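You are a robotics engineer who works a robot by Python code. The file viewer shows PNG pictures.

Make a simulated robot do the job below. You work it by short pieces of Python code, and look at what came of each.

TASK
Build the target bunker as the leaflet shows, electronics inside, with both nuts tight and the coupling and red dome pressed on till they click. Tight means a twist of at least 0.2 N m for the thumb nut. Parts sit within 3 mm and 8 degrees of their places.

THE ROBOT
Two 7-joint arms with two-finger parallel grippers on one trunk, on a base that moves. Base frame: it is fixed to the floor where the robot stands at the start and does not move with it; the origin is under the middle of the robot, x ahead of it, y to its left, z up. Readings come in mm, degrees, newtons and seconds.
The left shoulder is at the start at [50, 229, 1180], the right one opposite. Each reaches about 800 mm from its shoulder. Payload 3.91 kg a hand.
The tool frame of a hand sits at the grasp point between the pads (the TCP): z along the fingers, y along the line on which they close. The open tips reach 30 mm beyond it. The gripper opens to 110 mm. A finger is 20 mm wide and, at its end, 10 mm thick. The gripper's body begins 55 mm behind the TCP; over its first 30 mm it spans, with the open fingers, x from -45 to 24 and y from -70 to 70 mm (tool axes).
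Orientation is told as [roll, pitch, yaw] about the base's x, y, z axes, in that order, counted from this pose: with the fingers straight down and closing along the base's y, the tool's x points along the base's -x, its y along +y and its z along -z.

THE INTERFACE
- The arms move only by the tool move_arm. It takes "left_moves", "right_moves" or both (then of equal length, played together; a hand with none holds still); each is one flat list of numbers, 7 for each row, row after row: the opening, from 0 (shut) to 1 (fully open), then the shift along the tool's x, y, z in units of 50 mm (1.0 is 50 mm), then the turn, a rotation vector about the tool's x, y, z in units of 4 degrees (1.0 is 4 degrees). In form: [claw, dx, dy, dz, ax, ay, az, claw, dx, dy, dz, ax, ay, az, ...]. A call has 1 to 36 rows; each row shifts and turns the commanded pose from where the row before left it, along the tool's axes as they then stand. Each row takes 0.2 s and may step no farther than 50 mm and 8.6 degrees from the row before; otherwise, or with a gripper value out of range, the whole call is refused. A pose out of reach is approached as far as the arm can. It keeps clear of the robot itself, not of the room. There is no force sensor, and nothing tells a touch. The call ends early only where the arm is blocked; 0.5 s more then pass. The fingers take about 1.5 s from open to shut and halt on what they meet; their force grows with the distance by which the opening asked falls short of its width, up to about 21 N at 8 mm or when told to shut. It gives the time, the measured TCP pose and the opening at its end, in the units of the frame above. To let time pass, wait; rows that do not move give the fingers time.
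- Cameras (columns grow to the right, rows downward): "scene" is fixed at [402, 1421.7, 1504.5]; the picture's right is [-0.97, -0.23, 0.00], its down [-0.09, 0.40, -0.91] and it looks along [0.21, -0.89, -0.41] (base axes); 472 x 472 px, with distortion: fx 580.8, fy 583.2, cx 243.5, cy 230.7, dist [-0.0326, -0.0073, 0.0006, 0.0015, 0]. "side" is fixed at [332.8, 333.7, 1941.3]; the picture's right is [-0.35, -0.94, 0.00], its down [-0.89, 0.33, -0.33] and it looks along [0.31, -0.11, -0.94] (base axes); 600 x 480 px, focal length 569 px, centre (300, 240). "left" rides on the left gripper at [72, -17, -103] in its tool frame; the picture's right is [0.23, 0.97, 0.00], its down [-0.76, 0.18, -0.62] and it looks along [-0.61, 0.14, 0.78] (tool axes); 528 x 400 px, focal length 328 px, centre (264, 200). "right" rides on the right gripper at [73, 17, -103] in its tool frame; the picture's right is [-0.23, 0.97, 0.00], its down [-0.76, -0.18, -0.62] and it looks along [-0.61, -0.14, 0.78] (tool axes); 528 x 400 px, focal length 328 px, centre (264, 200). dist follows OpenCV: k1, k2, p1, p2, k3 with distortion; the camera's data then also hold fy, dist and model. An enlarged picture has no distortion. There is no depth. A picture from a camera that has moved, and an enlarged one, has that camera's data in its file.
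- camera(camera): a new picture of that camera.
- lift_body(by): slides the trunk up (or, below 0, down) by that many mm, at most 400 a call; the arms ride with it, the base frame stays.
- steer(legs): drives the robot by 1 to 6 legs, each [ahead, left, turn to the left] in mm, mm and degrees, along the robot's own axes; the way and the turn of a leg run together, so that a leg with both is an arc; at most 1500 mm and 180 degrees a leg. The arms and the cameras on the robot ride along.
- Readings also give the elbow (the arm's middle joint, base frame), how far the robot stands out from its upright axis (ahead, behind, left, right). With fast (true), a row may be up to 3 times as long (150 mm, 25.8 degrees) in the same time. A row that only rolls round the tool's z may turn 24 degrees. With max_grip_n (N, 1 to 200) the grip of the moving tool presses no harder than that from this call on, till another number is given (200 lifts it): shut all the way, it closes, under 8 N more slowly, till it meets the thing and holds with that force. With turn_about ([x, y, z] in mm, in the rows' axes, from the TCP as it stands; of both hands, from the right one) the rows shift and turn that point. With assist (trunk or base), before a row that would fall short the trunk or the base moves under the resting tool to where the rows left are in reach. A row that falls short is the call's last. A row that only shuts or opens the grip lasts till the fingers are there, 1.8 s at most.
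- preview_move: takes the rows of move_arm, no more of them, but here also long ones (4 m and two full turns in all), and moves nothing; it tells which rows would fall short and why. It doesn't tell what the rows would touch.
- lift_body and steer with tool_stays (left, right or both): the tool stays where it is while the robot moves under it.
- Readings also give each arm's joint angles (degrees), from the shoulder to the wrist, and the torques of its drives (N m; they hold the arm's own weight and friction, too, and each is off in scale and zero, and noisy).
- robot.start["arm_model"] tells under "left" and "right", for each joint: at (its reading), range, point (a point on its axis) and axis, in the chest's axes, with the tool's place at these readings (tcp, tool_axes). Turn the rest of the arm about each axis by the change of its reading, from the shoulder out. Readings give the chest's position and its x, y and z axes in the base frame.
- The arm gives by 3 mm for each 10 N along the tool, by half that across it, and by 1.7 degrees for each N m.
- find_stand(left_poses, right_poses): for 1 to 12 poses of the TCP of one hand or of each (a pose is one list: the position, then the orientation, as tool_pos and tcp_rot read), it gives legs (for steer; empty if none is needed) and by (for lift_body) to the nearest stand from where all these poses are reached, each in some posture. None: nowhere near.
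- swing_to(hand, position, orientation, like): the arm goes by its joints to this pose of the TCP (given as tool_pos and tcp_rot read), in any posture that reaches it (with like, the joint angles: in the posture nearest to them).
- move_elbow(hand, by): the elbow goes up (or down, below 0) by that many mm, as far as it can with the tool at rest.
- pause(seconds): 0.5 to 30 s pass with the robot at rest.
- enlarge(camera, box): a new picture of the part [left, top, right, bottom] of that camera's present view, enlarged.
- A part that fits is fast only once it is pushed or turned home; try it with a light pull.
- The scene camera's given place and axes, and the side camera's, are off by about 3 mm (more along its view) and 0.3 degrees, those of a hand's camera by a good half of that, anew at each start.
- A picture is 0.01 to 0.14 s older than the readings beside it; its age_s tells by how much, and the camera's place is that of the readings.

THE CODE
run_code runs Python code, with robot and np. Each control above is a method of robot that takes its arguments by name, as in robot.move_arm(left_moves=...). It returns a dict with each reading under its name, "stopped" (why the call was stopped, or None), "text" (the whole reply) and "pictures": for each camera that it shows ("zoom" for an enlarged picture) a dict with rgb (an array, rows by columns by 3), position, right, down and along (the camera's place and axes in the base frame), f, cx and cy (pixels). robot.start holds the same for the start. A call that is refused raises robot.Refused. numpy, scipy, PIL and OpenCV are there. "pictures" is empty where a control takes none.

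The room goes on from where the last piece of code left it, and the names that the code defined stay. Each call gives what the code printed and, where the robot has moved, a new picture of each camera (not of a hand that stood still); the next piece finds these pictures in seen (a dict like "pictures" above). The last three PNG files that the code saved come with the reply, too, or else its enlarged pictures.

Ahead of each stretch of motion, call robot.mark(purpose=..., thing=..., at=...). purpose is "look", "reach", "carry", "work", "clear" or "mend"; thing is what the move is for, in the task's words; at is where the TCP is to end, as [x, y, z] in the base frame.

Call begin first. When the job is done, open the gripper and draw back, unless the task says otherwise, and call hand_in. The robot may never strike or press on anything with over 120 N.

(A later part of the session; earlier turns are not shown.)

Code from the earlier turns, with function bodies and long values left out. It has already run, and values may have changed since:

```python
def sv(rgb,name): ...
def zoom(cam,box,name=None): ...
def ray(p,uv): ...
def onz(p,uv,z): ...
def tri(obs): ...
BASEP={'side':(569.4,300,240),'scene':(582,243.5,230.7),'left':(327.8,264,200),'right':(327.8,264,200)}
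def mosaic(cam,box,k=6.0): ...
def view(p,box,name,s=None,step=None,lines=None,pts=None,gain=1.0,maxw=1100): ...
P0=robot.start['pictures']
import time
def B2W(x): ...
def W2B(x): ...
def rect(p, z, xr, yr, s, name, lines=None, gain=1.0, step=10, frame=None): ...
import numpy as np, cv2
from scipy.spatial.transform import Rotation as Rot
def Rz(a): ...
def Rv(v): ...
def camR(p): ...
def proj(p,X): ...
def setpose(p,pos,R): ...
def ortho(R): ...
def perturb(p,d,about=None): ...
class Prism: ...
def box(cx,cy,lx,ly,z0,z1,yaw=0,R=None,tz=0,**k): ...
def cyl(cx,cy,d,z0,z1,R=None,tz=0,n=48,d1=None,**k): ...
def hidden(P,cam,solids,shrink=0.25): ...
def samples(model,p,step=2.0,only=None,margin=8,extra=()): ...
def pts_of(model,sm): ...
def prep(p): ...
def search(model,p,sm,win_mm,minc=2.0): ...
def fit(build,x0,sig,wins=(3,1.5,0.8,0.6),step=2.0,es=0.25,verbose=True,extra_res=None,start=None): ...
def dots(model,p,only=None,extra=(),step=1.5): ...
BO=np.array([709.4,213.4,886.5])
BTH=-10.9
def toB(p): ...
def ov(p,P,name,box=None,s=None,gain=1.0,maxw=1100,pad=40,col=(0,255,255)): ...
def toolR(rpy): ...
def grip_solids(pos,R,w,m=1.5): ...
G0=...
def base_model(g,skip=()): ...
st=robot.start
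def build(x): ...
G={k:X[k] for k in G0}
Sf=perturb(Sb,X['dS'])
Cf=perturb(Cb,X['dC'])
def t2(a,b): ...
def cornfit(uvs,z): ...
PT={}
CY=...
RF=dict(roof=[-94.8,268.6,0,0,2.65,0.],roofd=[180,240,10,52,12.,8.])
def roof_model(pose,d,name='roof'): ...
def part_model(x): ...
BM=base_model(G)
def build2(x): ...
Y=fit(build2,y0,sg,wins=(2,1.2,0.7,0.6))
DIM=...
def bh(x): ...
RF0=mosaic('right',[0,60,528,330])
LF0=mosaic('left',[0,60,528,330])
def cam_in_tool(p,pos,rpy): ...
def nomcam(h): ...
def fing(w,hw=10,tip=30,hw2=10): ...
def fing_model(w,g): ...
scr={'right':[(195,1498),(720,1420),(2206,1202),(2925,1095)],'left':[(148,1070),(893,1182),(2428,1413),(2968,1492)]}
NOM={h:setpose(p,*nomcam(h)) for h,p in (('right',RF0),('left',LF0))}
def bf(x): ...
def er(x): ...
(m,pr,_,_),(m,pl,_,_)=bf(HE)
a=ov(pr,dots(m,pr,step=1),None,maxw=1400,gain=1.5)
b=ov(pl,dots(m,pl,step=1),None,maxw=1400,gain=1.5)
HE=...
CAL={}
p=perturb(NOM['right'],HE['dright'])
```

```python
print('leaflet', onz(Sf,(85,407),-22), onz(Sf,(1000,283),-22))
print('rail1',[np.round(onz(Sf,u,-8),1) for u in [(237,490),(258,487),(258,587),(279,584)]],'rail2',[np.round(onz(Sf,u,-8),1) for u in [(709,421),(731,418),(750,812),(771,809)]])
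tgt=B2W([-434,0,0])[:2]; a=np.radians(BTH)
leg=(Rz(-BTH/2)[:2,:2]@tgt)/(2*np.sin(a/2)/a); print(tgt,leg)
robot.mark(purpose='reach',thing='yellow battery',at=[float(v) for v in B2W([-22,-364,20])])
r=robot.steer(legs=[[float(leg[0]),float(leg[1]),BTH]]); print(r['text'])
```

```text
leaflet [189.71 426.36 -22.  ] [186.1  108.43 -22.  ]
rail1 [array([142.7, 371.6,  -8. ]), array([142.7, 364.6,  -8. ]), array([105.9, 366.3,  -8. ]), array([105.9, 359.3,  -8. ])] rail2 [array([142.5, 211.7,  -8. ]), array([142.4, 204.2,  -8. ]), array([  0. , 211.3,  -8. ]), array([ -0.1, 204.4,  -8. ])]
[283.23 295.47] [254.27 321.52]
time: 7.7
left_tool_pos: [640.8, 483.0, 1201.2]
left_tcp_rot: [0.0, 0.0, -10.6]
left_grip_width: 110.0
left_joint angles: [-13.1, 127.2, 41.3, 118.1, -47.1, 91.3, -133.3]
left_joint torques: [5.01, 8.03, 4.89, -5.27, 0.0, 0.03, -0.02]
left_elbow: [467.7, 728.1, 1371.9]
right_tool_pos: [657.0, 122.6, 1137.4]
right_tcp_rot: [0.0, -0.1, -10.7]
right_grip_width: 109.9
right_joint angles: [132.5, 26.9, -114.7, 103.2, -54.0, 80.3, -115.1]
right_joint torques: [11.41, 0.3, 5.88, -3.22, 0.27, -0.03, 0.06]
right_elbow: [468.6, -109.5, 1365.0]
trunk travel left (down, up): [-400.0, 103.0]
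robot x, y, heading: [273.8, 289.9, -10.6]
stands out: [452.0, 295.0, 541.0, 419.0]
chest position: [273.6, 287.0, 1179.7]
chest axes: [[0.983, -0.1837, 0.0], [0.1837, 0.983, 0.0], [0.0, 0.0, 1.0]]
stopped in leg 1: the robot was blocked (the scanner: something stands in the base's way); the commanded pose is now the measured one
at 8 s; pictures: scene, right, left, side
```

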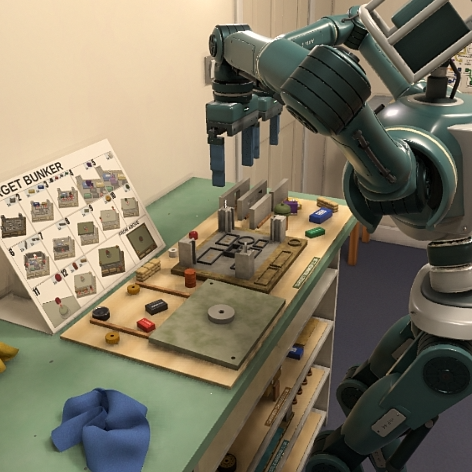

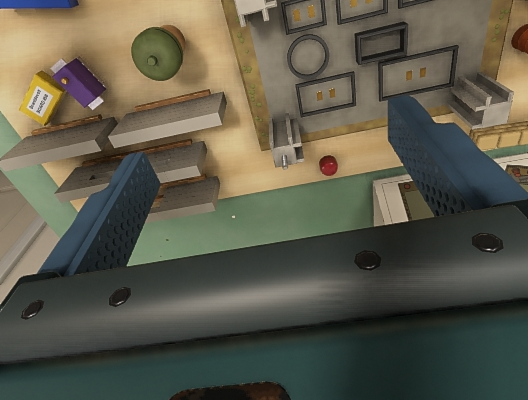

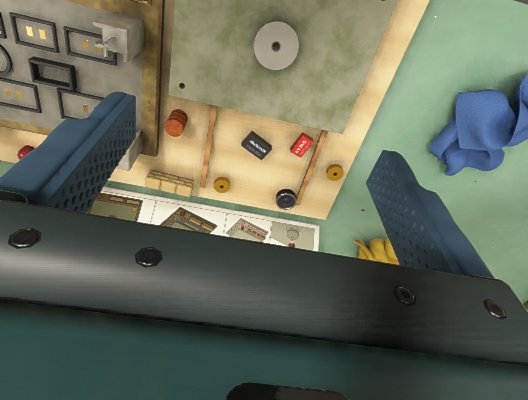

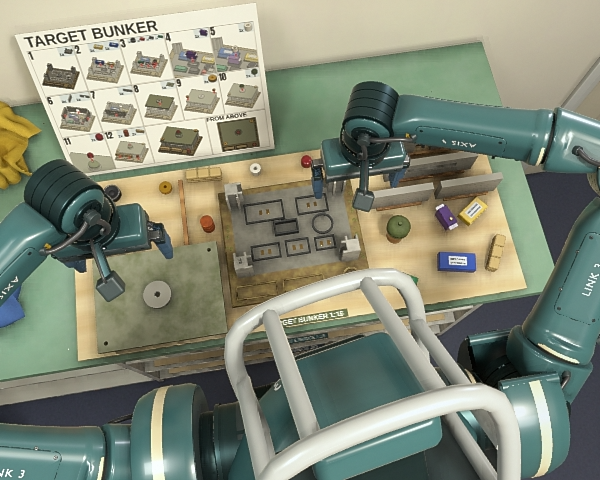

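```python
last=r
def readB(r,h): return W2B(r[h+'_tool_pos']),Rz(-BTH)@toolR(r[h+'_tcp_rot'])
def camtool(p,h):
    # tool pose (B) implied by the picture's nominal camera data
    c,Rc=nomcam(h); R=ortho(camR(p)).T@Rc; pos=p['position']-R@c
    return W2B(pos),Rz(-BTH)@R
def handpic(p,h,pos,R):
    c,Rc=CAL[h]; return setpose(p,pos+R@c,Rc@R.T)
def rpyB(R): return Rot.from_matrix(R@np.diag([-1.,1,-1])).as_euler('xyz',degrees=True)
def gsol(pos,R,w,m=0.8):
    out=[]
    def bx(x0,x1,y0,y1,z0,z1): return Prism([(x0,y0),(x1,y0),(x1,y1),(x0,y1)],z0,z1,pos,R)
    for s in (1,-1):
        a,b=sorted((s*(w/2+0.1),s*(w/2+9+m))); out.append(bx(-10-m,10+m,a,b,-60,30+m))
        a,b=sorted((s*(w/2+0.1),s*(w/2+14+m))); out.append(bx(-10-m,10+m,a,b,-60,3+m))
    out.append(bx(-45,23.3+m*0.5,-80,80,-100,-55+m*0.5))
    return out
R1=mosaic('right',[0,0,528,250],k=4); L1=mosaic('left',[0,0,528,250],k=4); prep(R1);prep(L1)
for k in DIM: Y[k]=np.array(list(Y[k][:3])+list(DIM[k]))
Y['zb']=-15.8
T1={h:readB(r,h) for h in ('right','left')}
PIC1={'right':R1,'left':L1}
def b3(x):
    m={**part_model(x),**BM}; out=[]
    for h in ('right','left'):
        d=x['t'+h]; pos=T1[h][0]+d[:3]; R=Rv(d[3:])@T1[h][1]
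        out.append((m,handpic(PIC1[h],h,pos,R),lambda k:k!='plate',gsol(pos,R,110)))
    return out
y1={k:v for k,v in Y.items() if k[0]!='_'}; y1.update(tright=np.array([3,-2,3,0,0,0.]),tleft=np.array([3,-2,3,0,0,0.]))
H1=fit(b3,y1,dict(tright=[3,3,3,.3,.3,.3],tleft=[3,3,3,.3,.3,.3]),wins=(5,4,3,2,1.2,0.7,0.6))
for h in ('right','left'):
    print(h,H1['t'+h],H1['_sd']['t'+h],'read',T1[h][0],rpyB(T1[h][1]),'camtool',camtool(PIC1[h],h)[0],rpyB(camtool(PIC1[h],h)[1]))
o=b3(H1)
ov(o[0][1],dots(o[0][0],o[0][1],extra=o[0][3]),'a.png',maxw=1700); ov(o[1][1],dots(o[1][0],o[1][1],extra=o[1][3]),'b.png',maxw=1500)
```

```text
fit (n,inlier,med): [(2516, 0.81, 0.06), (1719, 0.81, 0.095)]
right [ 1.23 -1.93  4.16 -0.05  0.32 -0.04] [0.07 0.04 0.04 0.01 0.02 0.  ] read [-34.28 -99.07 250.9 ] [ 0.  -0.1  0.2] camtool [-33.05 -98.23 251.78] [-0.04  0.03  0.31]
left [ 1.86 -3.71  2.74  0.04  0.16  0.05] [0.09 0.08 0.05 0.01 0.02 0.01] read [-118.34  251.76  314.7 ] [0.  0.  0.3] camtool [-118.53  252.42  313.14] [-0.   -0.03  0.23]
at 8 s; pictures: a.png, b.png
```

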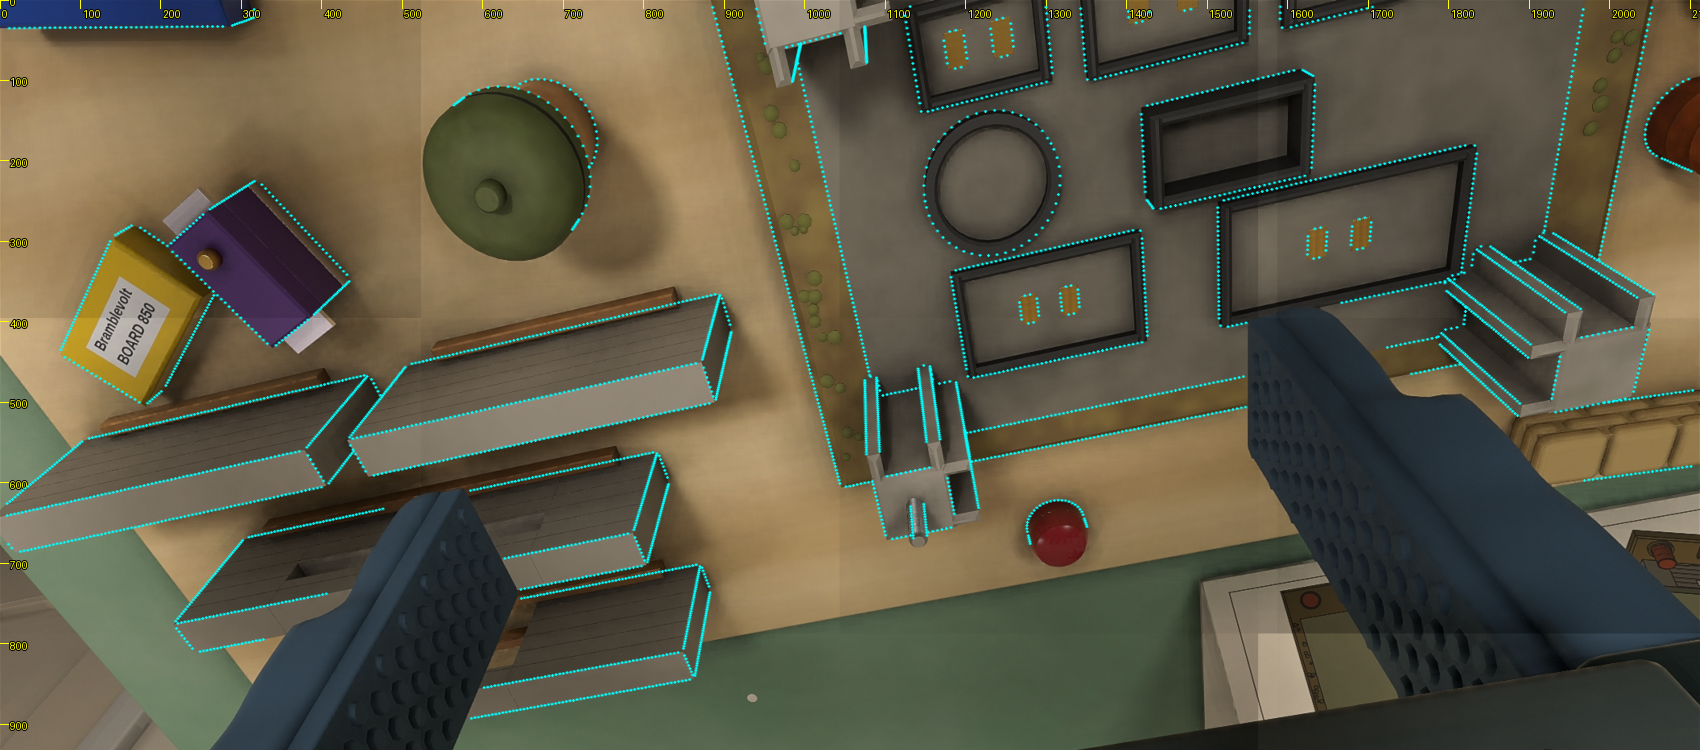

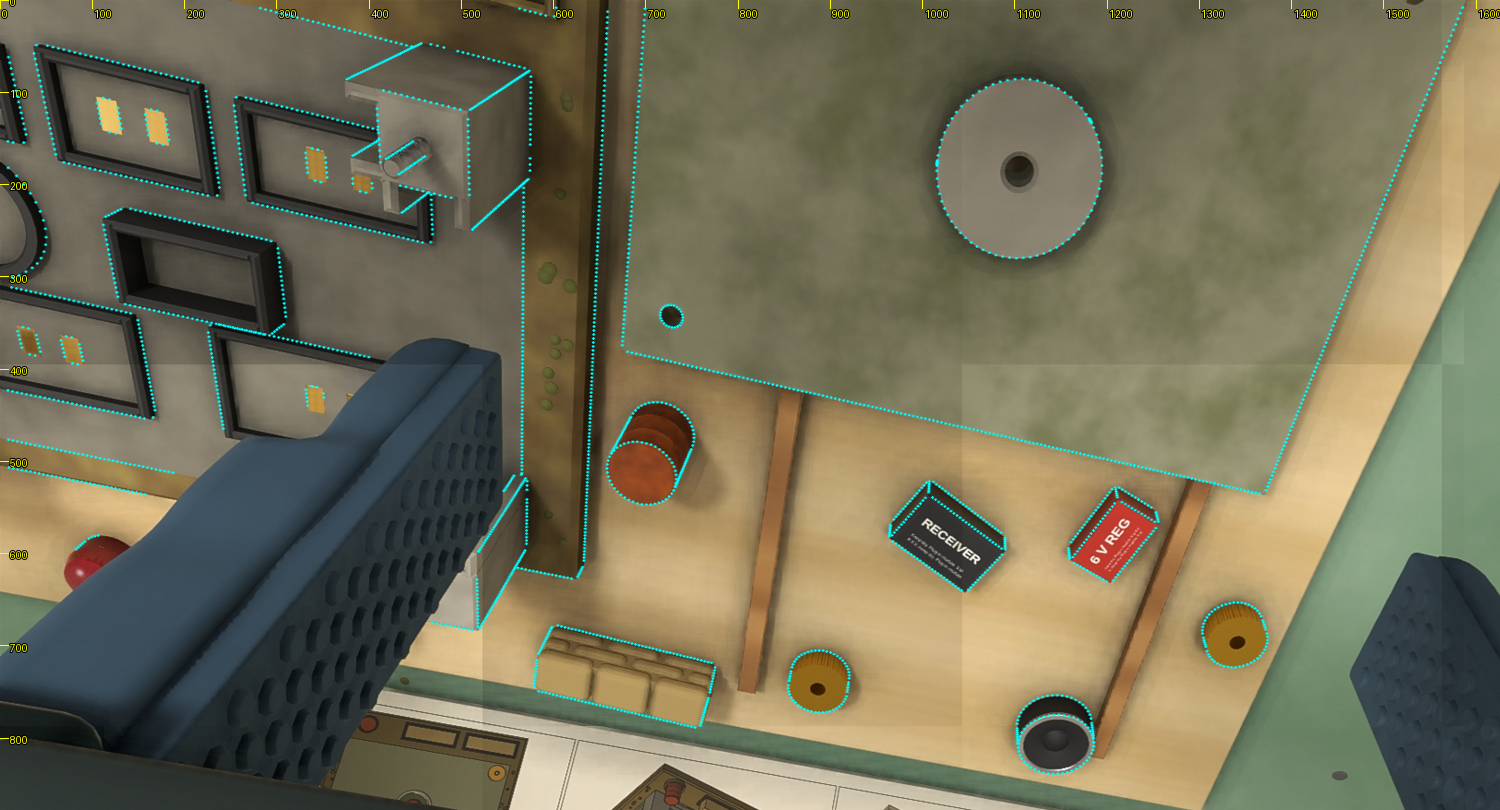

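```python
z0={k:np.array(v,float) if np.ndim(v) else float(v) for k,v in {**G,**y1}.items()}
z0.update(tright=H1['tright'],tleft=H1['tleft'],dS=np.zeros(6),dC=np.zeros(6)); z0['plate']=np.array([-138,98,135,-2.5,-15.8])
zs_={k:0.5 for k in list(G)+list(PT)+list(CY)+list(RF)}; zs_['stud_h']=0; zs_['zb']=0.3; zs_['plate']=0
for k in ('blue','yel','green','black','red'): zs_['p_'+k]=[0.02,0.02,.3,.3]
for k in DIM: zs_[k]=[1,1,1,.15,.15,.15]
zs_.update(tright=[2,2,2,.3,.3,.3],tleft=[2,2,2,.3,.3,.3],dS=[2,2,2,.2,.2,.2],dC=[2,2,2,.2,.2,.2])
def b4(x):
    m={**part_model(x),**base_model(x)}; o=lambda k:k!='plate'; out=[(m,perturb(Sf,x['dS']),o,()),(m,perturb(Cf,x['dC']),o,())]
    for h in ('right','left'):
        d=x['t'+h]; pos=T1[h][0]+d[:3]; R=Rv(d[3:])@T1[h][1]
        out.append((m,handpic(PIC1[h],h,pos,R),o,gsol(pos,R,110)))
    return out
t=time.time();Z=fit(b4,z0,zs_,wins=(0.9,0.6,0.5)); print(time.time()-t)
for k in zs_: print(k,np.round(Z[k],2))
```

```text
fit (n,inlier,med): [(5436, 0.86, 0.04), (4747, 0.84, 0.053), (2516, 0.85, 0.027), (1719, 0.86, 0.064)]
16.264548778533936
rim_h 3.96
sv_h 12.84
post_h 59.06
stud_h 82.0
stud_d 4.18
p_blue [40.99 48.01 41.84 77.97]
p_yel [ 42.01 -48.    37.82  63.07]
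p_servo [ 0.04 10.02 27.53 47.57]
p_green [-42.01  56.01  30.89  56.98]
p_black [-42.    -5.99  32.9   46.98]
p_red [-42.01 -60.01  27.88  40.1 ]
p_spk [ -1.83 -62.1   43.11]
p_sb1 [-116.01   83.55   26.63   79.3 ]
p_sb2 [-116.01   -4.94   26.61   78.24]
p_bar [-115.07  -98.49   33.33]
post [ 74.07 104.05  23.77]
stud [ 73.68 103.26]
floor [ 83.99 114.02]
rib [8.09 4.29]
plate [-138.    98.   135.    -2.5  -15.8]
blue [-120.09 -305.09  -12.46   33.69   69.9    18.12]
yel [ -21.29 -364.07   35.18   29.79   54.81   13.94]
green [-137.51 -198.15  -31.83   22.78   48.9    12.88]
servo [ -31.21 -303.58  -69.9    19.76   39.87   35.01]
black [ 47.72 277.35 -26.55  24.74  38.69  12.88]
red [ 31.75 341.47  71.07  19.59  31.81  11.83]
wRear [ 135.08 -295.14    0.02   13.95  182.41   59.51]
wFront [  80.12 -295.16    0.01   13.95  182.4    59.48]
wS1 [  25.07 -222.13   -0.     13.98  122.37   59.5 ]
wS2 [  25.17 -360.34   -0.03   13.92  122.41   59.29]
sbL [142.46 157.26  -3.71  17.82  69.98  23.87]
sbR [-114.78 -383.71   60.97   18.01   70.01   24.15]
spk [134.14 346.41  34.02  14.28]
bar [ 32.8  161.5   24.72  34.48]
coupl [139.8   52.32  21.96  15.46]
dome [141.98 -54.12  23.61  10.  ]
nut1 [ 64.19 405.5   25.56  13.21]
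nut2 [129.   238.27  25.55  13.32]
holder [ -45.   -200.     31.88   40.  ]
turret [ -44.93 -200.17   43.92   26.86   40.  ]
roof [-94.66 268.81  -0.36  -0.05   2.59   0.01]
roofd [179.78 239.7   11.43  51.86  12.21   7.73]
zb -15.58
tright [ 1.09 -2.01  4.3  -0.04  0.31 -0.04]
tleft [ 2.23 -3.46  2.95  0.01  0.23  0.03]
dS [ 1.33  0.49  0.99 -0.02  0.08 -0.01]
dC [ 1.52  0.28 -1.91 -0.07  0.01 -0.05]
at 8 s; pictures: none, as the robot has not moved
```

```python
G={k:Z[k] for k in G0}; Y={k:Z[k] for k in list(PT)+list(CY)+list(RF)+['zb']}
Sf=perturb(Sf,Z['dS']);Cf=perturb(Cf,Z['dC']); BM=base_model(G)
CAMB={}
for h in ('right','left'):
    d=Z['t'+h]; CAMB[h]=handpic(PIC1[h],h,T1[h][0]+d[:3],Rv(d[3:])@T1[h][1])
def er2(x):
    r=er(x)
    for h in ('right','left'):
        Rc=camR(perturb(NOM[h],x['d'+h])); Rt=camR(CAMB[h]).T@Rc
        r+=list(rpyB(Rt)[:2]/0.05)
    return r
HE=fit(bf,dict(dright=np.zeros(6),dleft=np.zeros(6),hw=[10,10.],body=[24.],scr=[25,45,-63,24.]),dict(dright=[1.7]*3+[.2]*3,dleft=[1.7]*3+[.2]*3,hw=[0.1,1],body=[1],scr=[.2,.2,1,1]),wins=(0.6,0.4,0.3),step=1,es=0.3,extra_res=er2,start=HE)
for k in ('dright','dleft','hw','body','scr'): print(k,HE[k],HE['_sd'][k])
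print(np.round(er2(HE),1))
for h in ('right','left'):
    p=perturb(NOM[h],HE['d'+h]); CAL[h]=(p['position'].copy(),camR(p))
D0=np.diag([-1.,1,-1])
def Rof(v): return Rv([v[4],v[5],0])@Rz(v[3])@D0
def vof(pos,R,psi0=0):
    A=R@D0; z=A[:,2]; ax=np.cross([0,0,1.],z); n=np.linalg.norm(ax); tv=np.degrees(np.arcsin(n))*ax/(n+1e-12)
    Bm=Rv(tv).T@A; psi=np.degrees(np.arctan2(Bm[1,0],Bm[0,0])); psi=psi0+(psi-psi0+180)%360-180
    return np.array([*pos,psi,tv[0],tv[1]])
def tool_from_cam(p,h):
    c,Rc=CAL[h]; R=camR(p).T@Rc; return p['position']-R@c,R
CMD={};ERR={};OPEN={'left':110.,'right':110.}
for h in ('right','left'):
    pos,R=tool_from_cam(CAMB[h],h); v=vof(pos,R); print(h,v,'minus read',pos-T1[h][0],'minus camtool',pos-camtool(PIC1[h],h)[0])
    v[4:]=0; CMD[h]=v; ERR[h]=np.zeros(6)
def W(p,psi=None,w=None,r=25,v=42,tilt=None): return dict(p=p,psi=psi,w=w,r=r,v=v,tilt=tilt)
def plan(h,wps,acc=14,om=8.0,start=None):
    c=(CMD[h] if start is None else start).copy(); pts=[c]; ws=[OPEN[h]]
    for q in wps:
        n=pts[-1].copy(); n[:3]=np.asarray(q['p'],float)-ERR[h][:3]
        if q['psi'] is not None: n[3]=q['psi']-ERR[h][3]
        if q['tilt'] is not None: n[4:]=np.asarray(q['tilt'],float)-ERR[h][4:]
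        pts.append(n); ws.append(ws[-1] if q['w'] is None else q['w'])
    def ln(d): return max(np.linalg.norm(d[:3]),np.linalg.norm(d[3:])*1.0,1e-6)
    dense=[];seg=[];N=len(wps); prev=pts[0]
    for i in range(1,N+1):
        if i<N:
            l0=ln(pts[i]-pts[i-1]);l1=ln(pts[i+1]-pts[i]); r=wps[i-1]['r']; r0,r1=(r if np.ndim(r) else (r,r))
            a=pts[i]+(pts[i-1]-pts[i])*min(r0/l0,0.5 if i>1 else 0.95); b=pts[i]+(pts[i+1]-pts[i])*min(r1/l1,0.5 if i<N-1 else 0.95)
        else: a=b=pts[i]
        for t in np.linspace(0,1,80,endpoint=False): dense.append(prev+(a-prev)*t); seg.append(i)
        if i<N:
            for t in np.linspace(0,1,60,endpoint=False): dense.append((1-t)**2*a+2*t*(1-t)*pts[i]+t*t*b); seg.append(i if t<0.5 else i+1)
        prev=b
    dense.append(pts[-1]); seg.append(N); dense=np.array(dense); seg=np.array(seg)
    d=np.diff(dense,axis=0); dl=np.linalg.norm(d[:,:3],axis=1); da=np.linalg.norm(d[:,3:],axis=1)
    ds=np.maximum(np.hypot(dl,da*2.0),1e-9); vs=np.array([wps[k-1]['v'] for k in seg[:-1]])
    vm=ds/np.maximum(np.maximum(dl/vs,da/om),1e-12); vm=np.minimum(vm,80)
    v=np.r_[0,np.minimum(vm[1:],vm[:-1]),0]
    for i in range(len(ds)): v[i+1]=min(v[i+1],np.sqrt(v[i]**2+2*acc*ds[i]))
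    for i in range(len(ds)-1,-1,-1): v[i]=min(v[i],np.sqrt(v[i+1]**2+2*acc*ds[i]))
    T=np.r_[0,np.cumsum(2*ds/np.maximum(v[1:]+v[:-1],1e-6))]; n=max(1,int(np.ceil(T[-1])))
    tt=np.linspace(0,T[-1],n+1); S=np.stack([np.interp(tt,T,dense[:,k]) for k in range(6)],1)
    sg_=seg[np.clip(np.searchsorted(T,tt[:-1]+1e-9),0,len(seg)-1)]
    return S,np.array([ws[k] for k in sg_],float)
def rows_of(S,Wd):
    out=[]
    for a,b,w in zip(S[:-1],S[1:],Wd):
        Ra,Rb_=Rof(a),Rof(b); d=Ra.T@(b[:3]-a[:3]); rv=np.degrees(Rot.from_matrix(Ra.T@Rb_).as_rotvec())
        rv=np.where(np.abs(rv)<1e-7,0,rv); d=np.where(np.abs(d)<1e-7,0,d)
        out+=[float(np.clip(w/110,0,1)),*map(float,d/50),*map(float,rv/4)]
    return out
def pad(SW,n,front=0):
    S,Wd=SW; k=n-len(Wd)-front
    return np.vstack([np.tile(S[0],(front,1)),S,np.tile(S[-1],(k,1))]),np.r_[np.full(front,Wd[0]),Wd,np.full(k,Wd[-1])]
def cat(*SWs):
    S=SWs[0][0];Wd=SWs[0][1]
    for s,w in SWs[1:]: S=np.vstack([S,s[1:]]); Wd=np.r_[Wd,w]
    return S,Wd
def hold(c,w,n=1): return np.tile(c,(n+1,1)),np.full(n,float(w))
LOG=[]
def run(plans,preview=False,quiet=False,**kw):
    global last
    n=max(len(v[1]) for v in plans.values()); plans={h:pad(v,n) for h,v in plans.items()}
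    if preview:
        r=robot.preview_move(**{h+'_moves':rows_of(S[:37],Wd[:36]) for h,(S,Wd) in plans.items()}); print(n,'rows;',r['text']); return r
    for i in range(0,n,36):
        r=robot.move_arm(**{h+'_moves':rows_of(S[i:i+37],Wd[i:i+36]) for h,(S,Wd) in plans.items()},**kw); last=r
        for h,(S,Wd) in plans.items(): CMD[h]=S[i:i+37][-1].copy(); OPEN[h]=Wd[i:i+36][-1]
        if r['stopped']: print('STOPPED',r['text']); raise RuntimeError(r['stopped'])
    for h in plans:
        v=vof(*readB(r,h),CMD[h][3]); LOG.append((r['time'],h,CMD[h].copy(),v,r[h+'_grip_width'],r[h+'_joint angles'],r[h+'_joint torques']))
        if not quiet: print('t=%.1f'%r['time'],h,n,'rows; aim',CMD[h]+ERR[h],'read-cmd',v-CMD[h],'w',r[h+'_grip_width'],'q',np.round(r[h+'_joint angles']))
    return r
def mark(purpose,thing,p): robot.mark(purpose=purpose,thing=thing,at=[round(float(v),1) for v in B2W(p)])
ZB=-15.8
yp=Y['yel']; PSI=yp[2]-90
SW=plan('right',[W([yp[0],yp[1],150],PSI,w=41,r=60),W([yp[0],yp[1],85],v=30)])
print(SW[0]); run({'right':SW},preview=True)
```

```text
fit (n,inlier,med): [(235, 0.99, 0.004), (235, 0.99, 0.017)]
dright [-0.87 -0.23  0.    0.05  0.09 -0.13] [0.15 0.12 0.11 0.03 0.04 0.05]
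dleft [-2.31  2.17  0.83  0.12  0.12  0.09] [0.15 0.12 0.11 0.03 0.04 0.05]
hw [9.97 9.92] [0.1  0.23]
body [22.9] [0.18]
scr [ 24.81  45.22 -62.97  22.69] [0.09 0.13 0.15 0.2 ]
[-0.1 -0.1 -0.2  0.1  0.  -0.2 -0.3  0.2  0.4 -0.2 -0.1 -0.2  0.1 -0.1  0.3  0.8 -0.3  0.2  0.   0.4]
right [ -33.25 -101.1   255.19    0.18   -0.02    0.01] minus read [ 1.03 -2.03  4.29] minus camtool [-0.21 -2.87  3.41]
left [-116.17  248.32  317.65    0.32    0.      0.02] minus read [ 2.18 -3.44  2.95] minus camtool [ 2.36 -4.1   4.51]
[[ -33.25 -101.1   255.19    0.18    0.      0.  ]
 [ -33.   -106.61  252.98   -0.97    0.      0.  ]
 [ -32.26 -123.07  246.4    -4.42    0.      0.  ]
 [ -31.01 -150.49  235.43  -10.15    0.      0.  ]
 [ -29.38 -186.34  221.09  -17.65    0.      0.  ]
 [ -27.72 -222.76  206.52  -25.27    0.      0.  ]
 [ -26.06 -259.17  191.96  -32.88    0.      0.  ]
 [ -24.41 -295.59  177.39  -40.5     0.      0.  ]
 [ -22.8  -330.88  160.16  -47.88    0.      0.  ]
 [ -21.81 -352.7   136.53  -52.44    0.      0.  ]
 [ -21.37 -362.29  110.26  -54.45    0.      0.  ]
 [ -21.29 -364.06   91.38  -54.82    0.      0.  ]
 [ -21.29 -364.07   85.    -54.82    0.      0.  ]]
12 rows; every row is in reach
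at 8 s; pictures: scene, side
```

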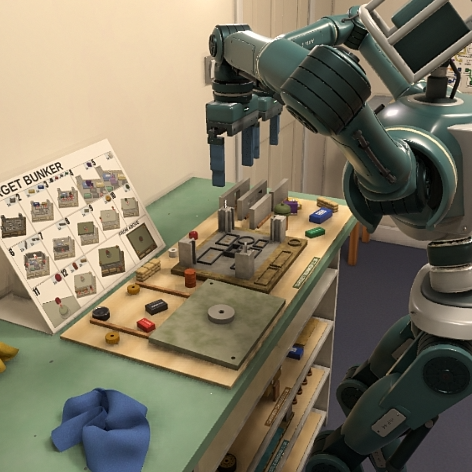

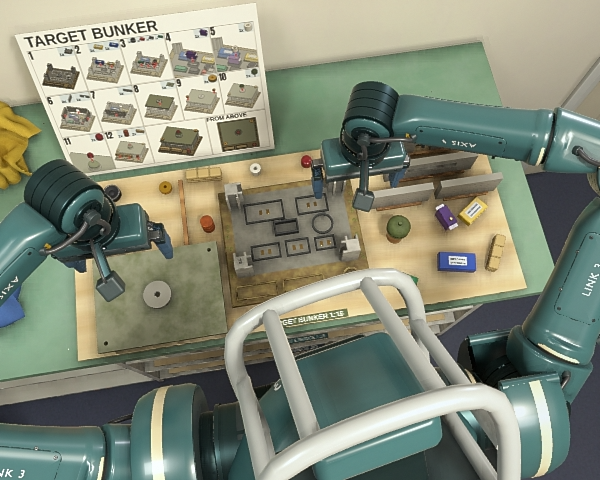

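```python
BO=BO-Rz(BTH)@np.array([1.3,-3.1,3.8])
STATE={k:np.array([Y[k][0],Y[k][1],ZB,Y[k][2]]) for k in DIM}
for k in ('spk','bar','coupl','dome','nut1','nut2'): STATE[k]=np.array([Y[k][0],Y[k][1],ZB,0])
STATE['turret']=np.array([-45,-200.1,26.8,0])
SIZE={k:np.array(Y[k][3:6]) for k in DIM}
for k in DIM: SIZE[k][2]+=Y['zb']-ZB
for k in ('spk','bar','coupl','dome','nut1','nut2'): SIZE[k]=np.array([Y[k][2],Y[k][3]+Y['zb']-ZB])
def part(k,t,R):
    s=SIZE.get(k); kw=dict(R=R,tz=t[2]); m={}
    if k in DIM:
        m[k]=box(t[0],t[1],s[0],s[1],0,s[2],use='sil' if k in('blue','yel','servo','sbL','sbR') else 'all',wt=0.3 if k[:2]=='sb' else 1,**kw)
        if k=='servo':
            m['servo_ear']=box(t[0],t[1],18,54,25,28,use='none',**kw)
            c=t+R@np.array([0,-10,0]); m['spline']=cyl(c[0],c[1],6,35,40,R=R,tz=c[2],use='none',n=24)
    elif k=='turret':
        m[k]=cyl(t[0],t[1],43.9,0,13,use='BS,VS',**kw); m['turret_top']=cyl(t[0],t[1],43.9,13,24,d1=26,use='none',**kw)
    elif k[:3]=='nut': m[k]=cyl(t[0],t[1],s[0],2.5,s[1],use='sil',**kw)
    elif k=='dome':
        m[k]=cyl(t[0],t[1],s[0],0,10,use='BS,VS',**kw); m['dome_top']=cyl(t[0],t[1],s[0],10,19,d1=14,use='none',**kw)
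    else: m[k]=cyl(t[0],t[1],s[0],0,s[1],**kw)
    return m
ROOF=np.array(Y['roof']); ROOFD=np.array(Y['roofd']); PLACED=set()
def world(skip=()):
    m=base_model(G,skip=PLACED)
    for k,s in STATE.items():
        if k not in skip: m.update(part(k,s[:3],Rz(s[3])))
    m['holder']=cyl(-45,-200,31.9,ZB,24,use='BS,VS')
    if 'roof' not in skip: m.update(roof_model(ROOF,ROOFD))
    return m
HELD={'left':None,'right':None}; MEAS={}; PICS={}
def held_model(h,pos,R,k,g):
    # g: part origin in tool-aligned upright axes (x ahead of camera, y left, z up), and its turn
    A=R@D0; t=pos+A@np.asarray(g[:3]); Rp=A@Rv([g[4],g[5],0])@Rz(g[3])
    if k=='roof':
        e=Rot.from_matrix(Rp).as_euler('ZYX',degrees=True); return roof_model([*t,e[2],-e[1],e[0]],ROOFD)
    return part(k,t,Rp)
def look(h,name='a.png',free=(),wins=(2.5,1.5,0.8,0.5),k=3,gsig=(2,.3,1.5,1,.3,1.5),box=(0,0,528,265),maxw=1100,gain=1.3,update=True,tsig=(1.5,1.5,1.5,.3,.15,.15),reuse=False,only=None):
    p=PICS[h] if reuse else mosaic(h,list(box),k=k); prep(p); PICS[h]=p
    v0=CMD[h]+ERR[h]; w=last[h+'_grip_width']
    rd=(vof(*readB(last,h),v0[3])+vof(*camtool(p,h),v0[3]))/2
    x0=dict(t=(v0+rd)/2); x0['t'][4:]=rd[4:]; sg=dict(t=list(tsig)); hk=HELD[h]
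    if hk: x0['g']=hk[1].copy(); sg['g']=list(gsig)
    for f in free: x0[f]=STATE[f].copy(); sg[f]=[1,1,0,2 if f in DIM else 0]
    Wm=world(skip=([hk[0]] if hk else [])+list(free)+[v[0] for v in HELD.values() if v])
    def b(x):
        v=x['t'];R=Rof(v); m=dict(Wm)
        for f in free: m.update(part(f,x[f][:3],Rz(x[f][3])))
        if hk: m.update(held_model(h,v[:3],R,hk[0],x['g']))
        return [(m,handpic(p,h,v[:3],R),only or (lambda k:k!='plate'),gsol(v[:3],R,w))]
    x=fit(b,x0,sg,wins=wins,step=1.5)
    v=x['t']; print(' tool',v,'sd',x['_sd']['t'],'\n  minus aim',v-v0,'minus read',v-rd)
    if hk: print(' held',hk[0],x['g'],'sd',x['_sd']['g'],'change',x['g']-hk[1])
    for f in free: print(' ',f,x[f],'change',x[f]-STATE[f])
    m,pp,o,ex=b(x)[0]; MEAS[h]=(x,pp,m,ex)
    if name: ov(pp,dots(m,pp,o,ex,step=2),name,box=[0,0,p['rgb'].shape[1],p['rgb'].shape[0]],maxw=maxw,gain=gain)
    if update:
        ERR[h]=v-CMD[h]
        if hk: HELD[h]=(hk[0],x['g'].copy())
        for f in free: STATE[f]=x[f].copy()
    return x
mark('reach','yellow battery',[yp[0],yp[1],20])
run({'right':plan('right',[W([yp[0],yp[1],150],PSI,w=38,r=60),W([yp[0],yp[1],85],v=30)])})
x=look('right')
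```

```text
t=10.4 right 12 rows; aim [ -21.29 -364.07   85.    -54.82    0.      0.  ] read-cmd [ 0.22  0.13 -0.5  -0.18  0.08  0.06] w 37.5 q [ 114.   69. -123.  108.  -85.   77.  -88.]
fit (n,inlier,med): [(788, 0.77, 0.051)]
 tool [ -20.35 -362.82   83.88  -55.03    0.01   -0.04] sd [0.05 0.07 0.05 0.02 0.05 0.03] 
  minus aim [ 0.94  1.25 -1.12 -0.21  0.01 -0.04] minus read [ 0.34  0.68 -0.34 -0.08 -0.07 -0.02]
at 10 s; pictures: scene, right, side, a.png
```

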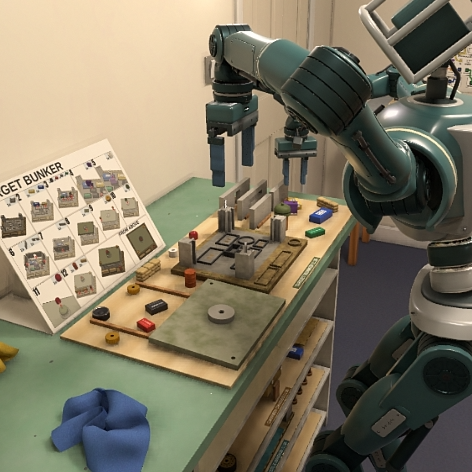

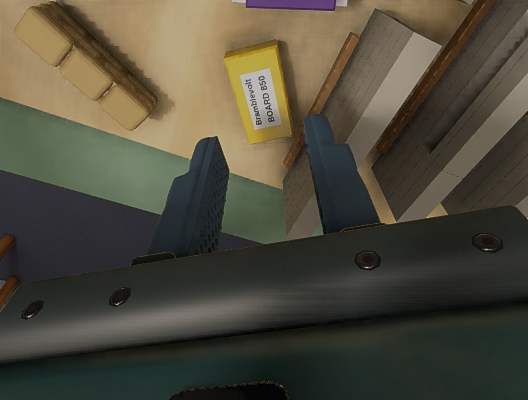

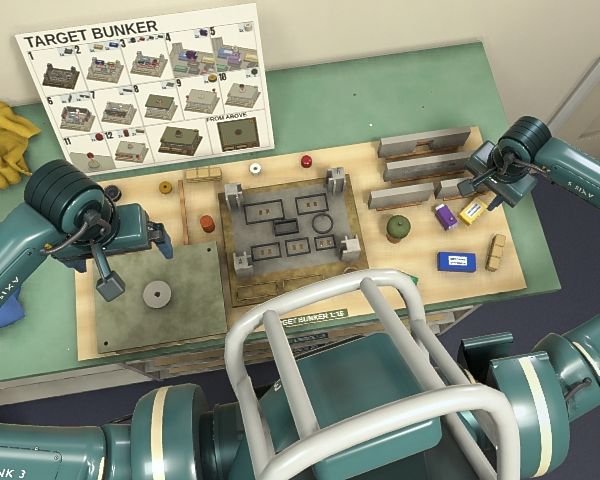

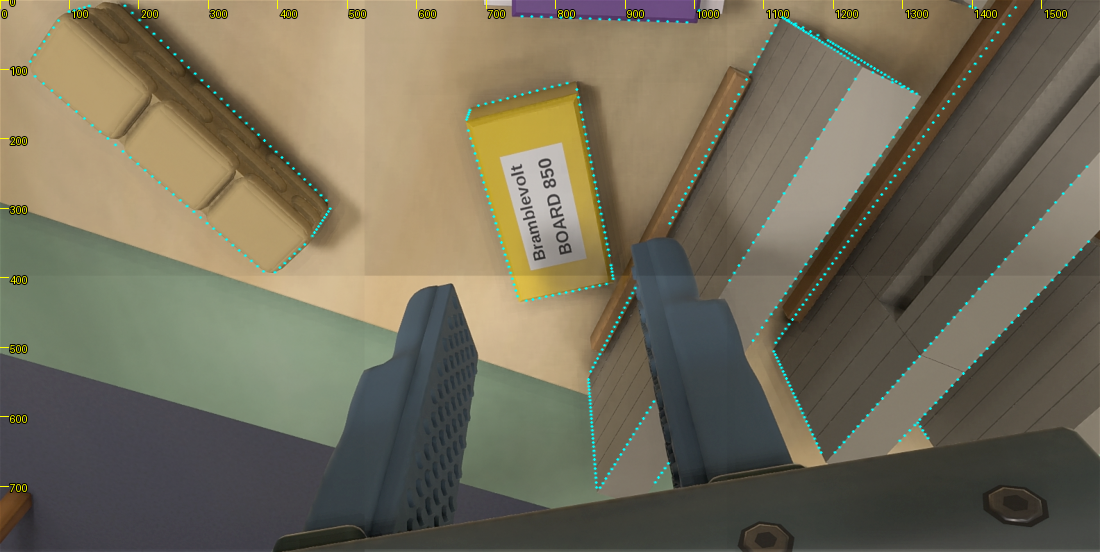

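```python
def aim(h): return CMD[h]+ERR[h]
def grasp(h,k,p,psi=None,tilt=None,width=None,v=22,pre=(),**kw):
    SW=plan(h,list(pre)+[W(p,psi,v=v,tilt=tilt)],acc=10)
    SW=cat(SW,hold(SW[0][-1],OPEN[h] if not len(SW[1]) else SW[1][-1],1),hold(SW[0][-1],0,1))
    r=run({h:SW},**kw); w=r[h+'_grip_width']
    a=aim(h); A=Rof(a)@D0
    if k=='roof':
        Rp=Rv([0,0,ROOF[5]])@Rv([ROOF[3],-ROOF[4],0]); t=ROOF[:3]
    else: Rp=Rz(STATE[k][3]); t=STATE[k][:3]
    g=vof(A.T@(t-a[:3]),A.T@Rp@D0); g[1]=0 if abs(g[1])<2 else g[1]
    if k in DIM: g[3]=np.round(g[3]/90)*90
    elif k!='roof': g[3]=0
    HELD[h]=(k,g); print(' gripped',k,'w',w,'g',g)
    if width is not None and not (width-3.8<w<width+1.5): raise RuntimeError('grip width off')
    return r
def tcp_for(h,p,yaw=None,psi=None,level=False):
    k,g=HELD[h]; a=aim(h); ps=a[3] if psi is None else psi
    if yaw is not None: ps=ps+((yaw-g[3])-ps+90)%180-90
    tilt=np.zeros(2)
    if level: tilt=-(Rz(ps)@np.array([g[4],g[5],0]))[:2]
    A=Rv([*tilt,0])@Rz(ps)
    return np.asarray(p,float)-A@g[:3],ps,tilt
def release(h,w,pos=None,yaw=0):
    k,g=HELD[h]; a=aim(h); A=Rof(a)@D0; t=a[:3]+A@g[:3]
    HELD[h]=None; PLACED.add(k)
    if k!='roof': STATE[k]=np.array([*(t if pos is None else pos),a[3]+g[3]])
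    return hold(CMD[h],w,1)
grasp('right','yel',[yp[0],yp[1],ZB+6+30],PSI,width=30)
tp,ps,_=tcp_for('right',[42,-48,13],yaw=0,psi=-90); print(tp,ps)
mark('carry','yellow battery',tp-[0,0,13])
a=aim('right')
run({'right':plan('right',[W([a[0],a[1],118],r=(40,50)),W([tp[0],tp[1],118],ps,r=(40,40)),W(tp,v=30)])})
x=look('right')
```

```text
t=12.5 right 8 rows; aim [ -21.29 -364.07   20.2   -54.82    0.01   -0.04] read-cmd [ 0.89  0.72 -0.22  0.21  0.08  0.06] w 29.2 q [ 101.   68. -120.  106.  -92.   70.  -88.]
 gripped yel w 29.2 g [ -0.01   0.   -36.    90.    -0.04   0.02]
[ 42.   -48.01  49.  ] -90.0
t=15.9 right 15 rows; aim [ 42.   -48.01  49.   -90.     0.01  -0.04] read-cmd [-0.27  0.81 -0.02  0.19  0.2   0.  ] w 29.2 q [  99.   15. -113.   86.  -79.   70.  -23.]
fit (n,inlier,med): [(901, 0.73, 0.052)]
 tool [ 42.28 -47.75  50.36 -89.61   0.27  -0.11] sd [0.06 0.05 0.09 0.03 0.05 0.04] 
  minus aim [ 0.28  0.26  1.36  0.39  0.26 -0.07] minus read [ 1.15  0.84 -0.61 -0.06  0.1  -0.11]
 held yel [ -1.28  -0.17 -35.61  89.97   0.     0.91] sd [0.17 0.07 0.3  0.16 0.27 0.51] change [-1.27 -0.17  0.39 -0.03  0.04  0.89]
at 16 s; pictures: scene, right, side, a.png
```

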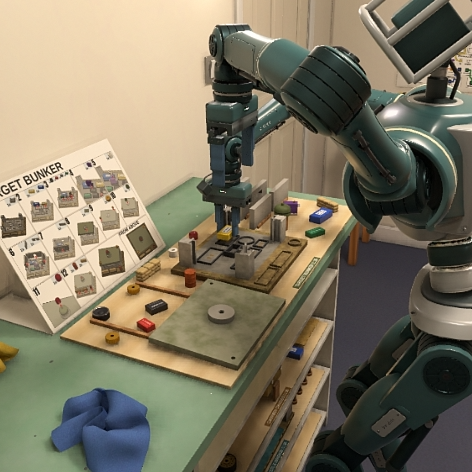

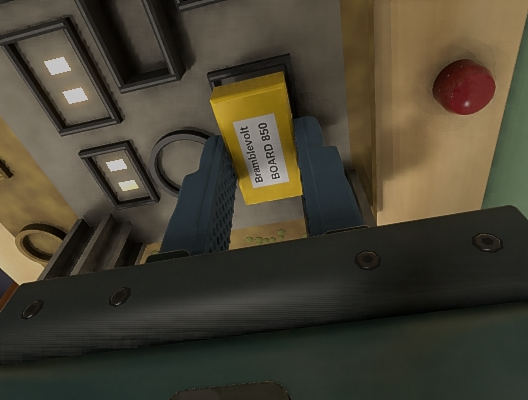

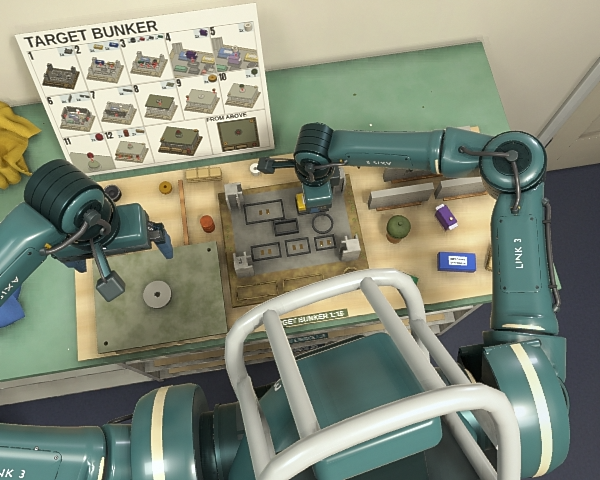

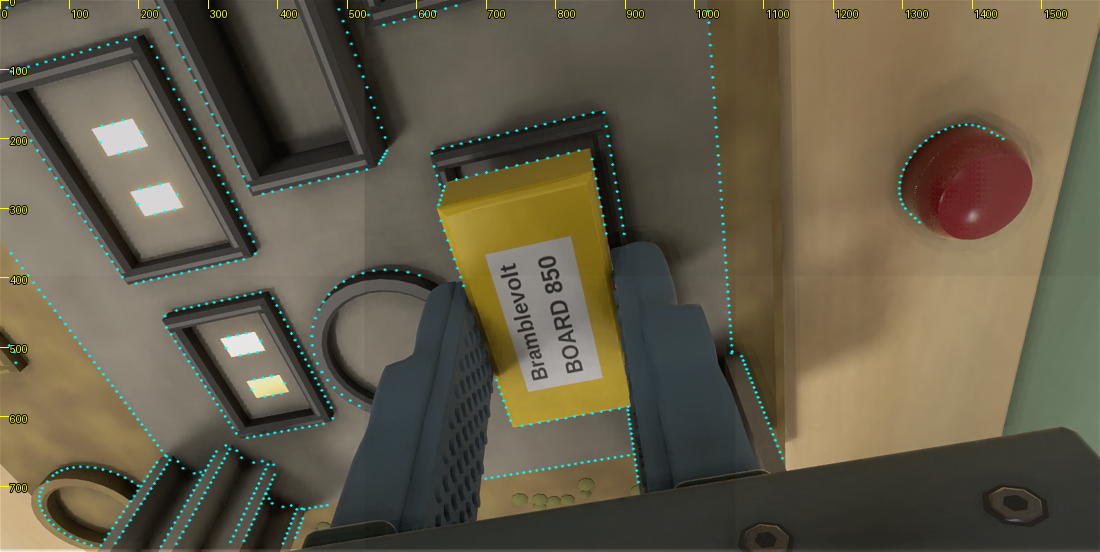

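```python
def tcp_for(h,p,yaw=None,psi=None,level=False):
    k,g=HELD[h]; a=aim(h); ps=a[3] if psi is None else psi
    if yaw is not None: ps=ps+((yaw-g[3])-ps+90)%180-90
    tilt=a[4:].copy()
    if level: tilt=-(Rz(ps)@np.array([g[4],g[5],0]))[:2]
    A=Rv([*tilt,0])@Rz(ps)
    return np.asarray(p,float)-A@g[:3],ps,tilt
def heldpos(h):
    k,g=HELD[h]; a=aim(h); A=Rof(a)@D0
    return vof(a[:3]+A@g[:3],A@Rv([g[4],g[5],0])@Rz(g[3])@D0)
def lower(h,p,yaw=None,mid=7,v=6,level=False,**kw):
    tp,ps,tilt=tcp_for(h,p,yaw=yaw,level=level)
    SW=plan(h,[W(tp+[0,0,mid],ps,tilt=tilt,r=3,v=max(v,8)),W(tp,v=v)],acc=6)
    return run({h:SW},**kw)
lower('right',[42,-48,-0.4],yaw=0)
x=look('right',gsig=(.5,.2,.5,.5,.3,.7),wins=(1.5,0.8,0.5)); print(heldpos('right'))
```

```text
t=16.8 right 4 rows; aim [ 42.1  -49.45  35.2  -89.97   0.27  -0.11] read-cmd [ 0.44 -0.24  2.83  0.05  0.2  -0.  ] w 29.2 q [  98.   15. -114.   85.  -80.   69.  -23.]
fit (n,inlier,med): [(813, 0.86, 0.029)]
 tool [ 42.19 -49.69  37.21 -90.15   0.25   0.05] sd [0.03 0.04 0.05 0.02 0.04 0.03] 
  minus aim [ 0.09 -0.25  2.01 -0.18 -0.02  0.16] minus read [ 0.87  1.16 -0.49 -0.12 -0.01  0.02]
 held yel [ -1.27  -0.22 -35.66  89.98  -0.02   0.87] sd [0.13 0.06 0.23 0.15 0.26 0.39] change [ 0.01 -0.05 -0.05  0.01 -0.02 -0.04]
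[ 41.94 -48.26   1.56  -0.17   1.12   0.07]
at 17 s; pictures: scene, right, side, a.png
```

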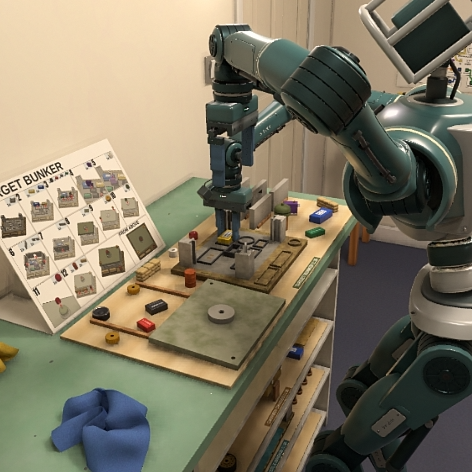

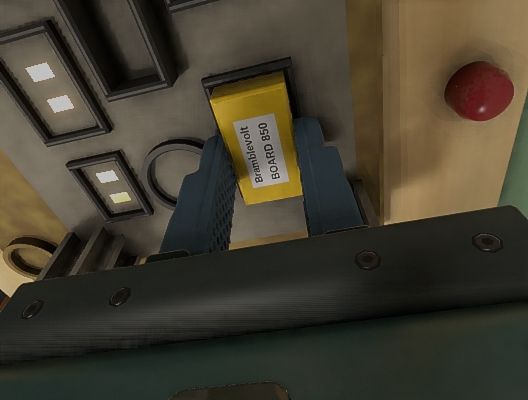

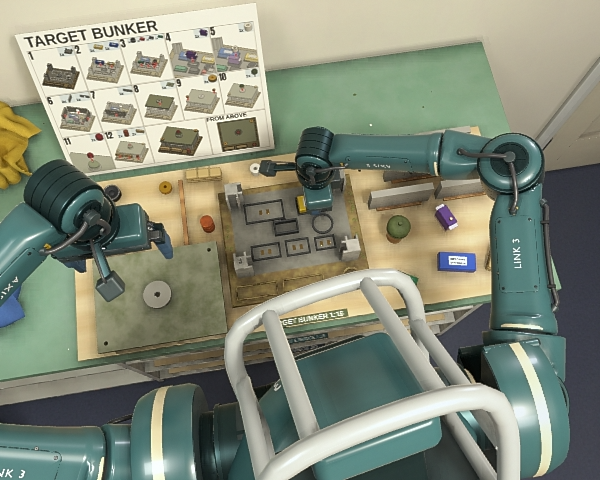

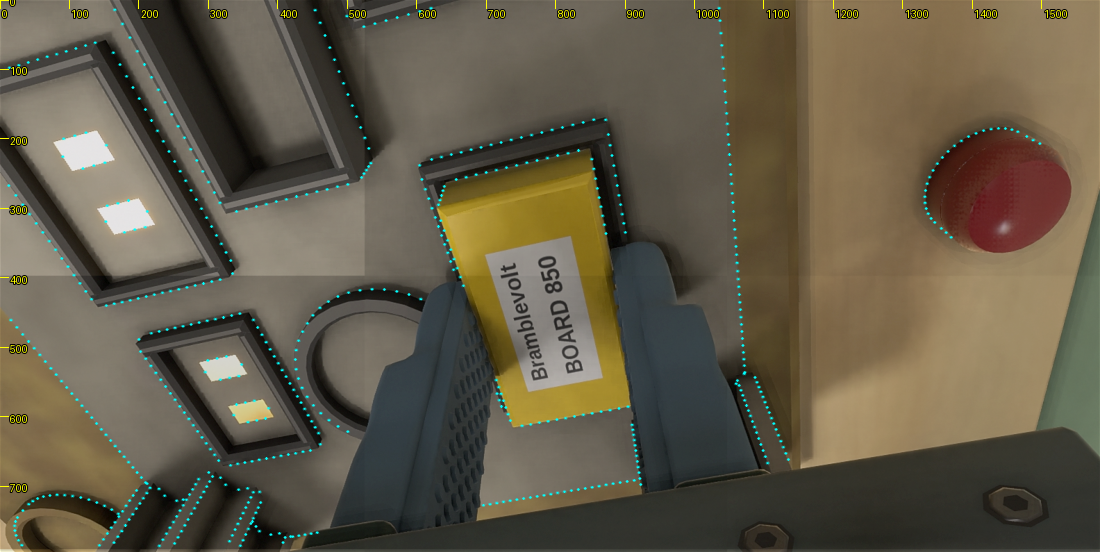

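```python
for l in LOG: print(l[0],l[1],np.round(l[5],1),np.round(l[6],2))
AM=robot.start['arm_model']
def fk(h,q):
    m=AM[h]; R=np.eye(3); t=np.zeros(3); ax=[];pt=[]
    for i in range(7):
        a=R@np.array(m['axis'][i]); a/=np.linalg.norm(a); p=R@np.array(m['point'][i])+t; ax.append(a);pt.append(p)
        Q=Rv(a*(q[i]-m['at'][i])); R=Q@R; t=Q@(t-p)+p
    tcp=R@np.array(m['tcp'])+t; Rt=R@np.array(m['tool_axes']).T
    J=np.array([np.r_[np.cross(a,tcp-p)/1000,a] for a,p in zip(ax,pt)]).T
    return tcp,Rt,J,pt
def wrench(h,q,dtau):
    J=fk(h,q)[2]; return np.linalg.lstsq(J.T,np.asarray(dtau),rcond=None)[0]
print(wrench('right',LOG[-1][5],np.array(LOG[-1][6])-LOG[-2][6]))
def fixedpic(cam,c,half=45,k=6):
    F=Sf if cam=='side' else Cf; uv=proj(F,c); f0,cx0,cy0=BASEP[cam]
    u=(uv[0]-F['cx'])/6+cx0; v=(uv[1]-F['cy'])/6+cy0; hp=half*f0/np.linalg.norm(F['position']-c)
    p=mosaic(cam,[int(u-hp),int(v-hp),int(u+hp)+1,int(v+hp)+1],k); prep(p); return setpose(p,F['position'],camR(F))
pc=fixedpic('scene',np.array([42,-48,10.]),55)
m=MEAS['right'][2]; ov(pc,dots(m,pc,None,MEAS['right'][3]),'a.png',box=[0,0,*pc['rgb'].shape[1::-1]],maxw=900)
```

```text
10.4 right [ 113.8   68.9 -122.9  108.5  -85.3   77.4  -88.1] [ 9.57 -2.92  6.35 -0.04  0.12 -0.11  0.13]
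12.5 right [ 100.8   68.  -120.   106.1  -91.6   69.8  -87.9] [ 9.65 -1.66  6.29  0.31  0.24 -0.02  0.06]
15.9 right [  99.1   15.2 -112.9   85.7  -79.1   70.3  -23.3] [15.36  0.92  7.23 -0.57  0.15 -0.17  0.09]
16.8 right [  97.8   15.2 -113.6   85.4  -80.    69.1  -22.9] [12.8   1.18  5.33 -1.13 -0.04  0.14  0.03]
[ 3.89  0.55 -6.31 -0.33  0.77  0.08]
at 17 s; pictures: a.png
```

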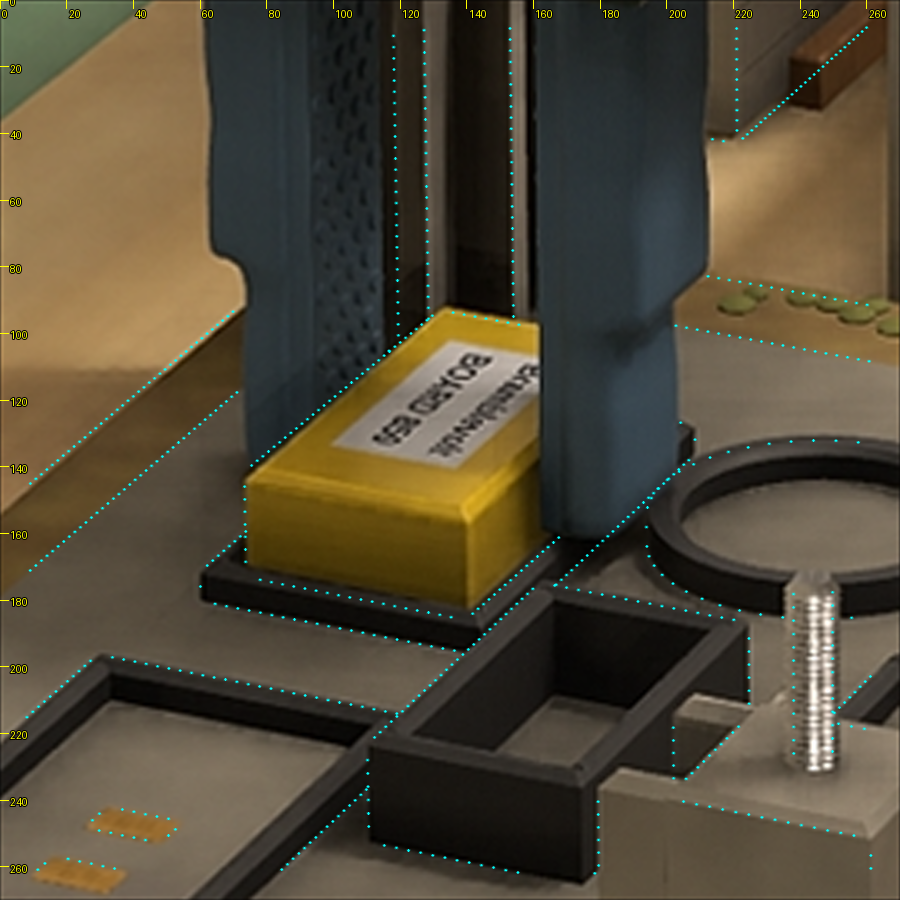

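```python
x,pp,m,ex=MEAS['right']; v=x['t']; R=Rof(v); w=29.6
L=[[v[:3]+R@np.array(q) for q in [[10,s*w/2,0],[10,s*w/2,30],[10,s*(w/2+8.6),30],[-10,s*(w/2+8.6),30]]] for s in (1,-1)]
def rectL(x,y,lx,ly,z): return [[x-lx/2,y-ly/2,z],[x+lx/2,y-ly/2,z],[x+lx/2,y+ly/2,z],[x-lx/2,y+ly/2,z],[x-lx/2,y-ly/2,z]]
view(pc,[40,70,230,220],'a.png',lines=L,gain=1.8,maxw=900)
p6=mosaic('right',[190,45,330,150],6); p6=handpic(p6,'right',v[:3],R)
view(p6,None,'b.png',lines=[(rectL(42,-48,32,57,2.5),(255,0,255)),(rectL(42,-48,38,63,4),(0,255,0))],gain=1.8,maxw=1000)
```

```text
at 17 s; pictures: a.png, b.png
```

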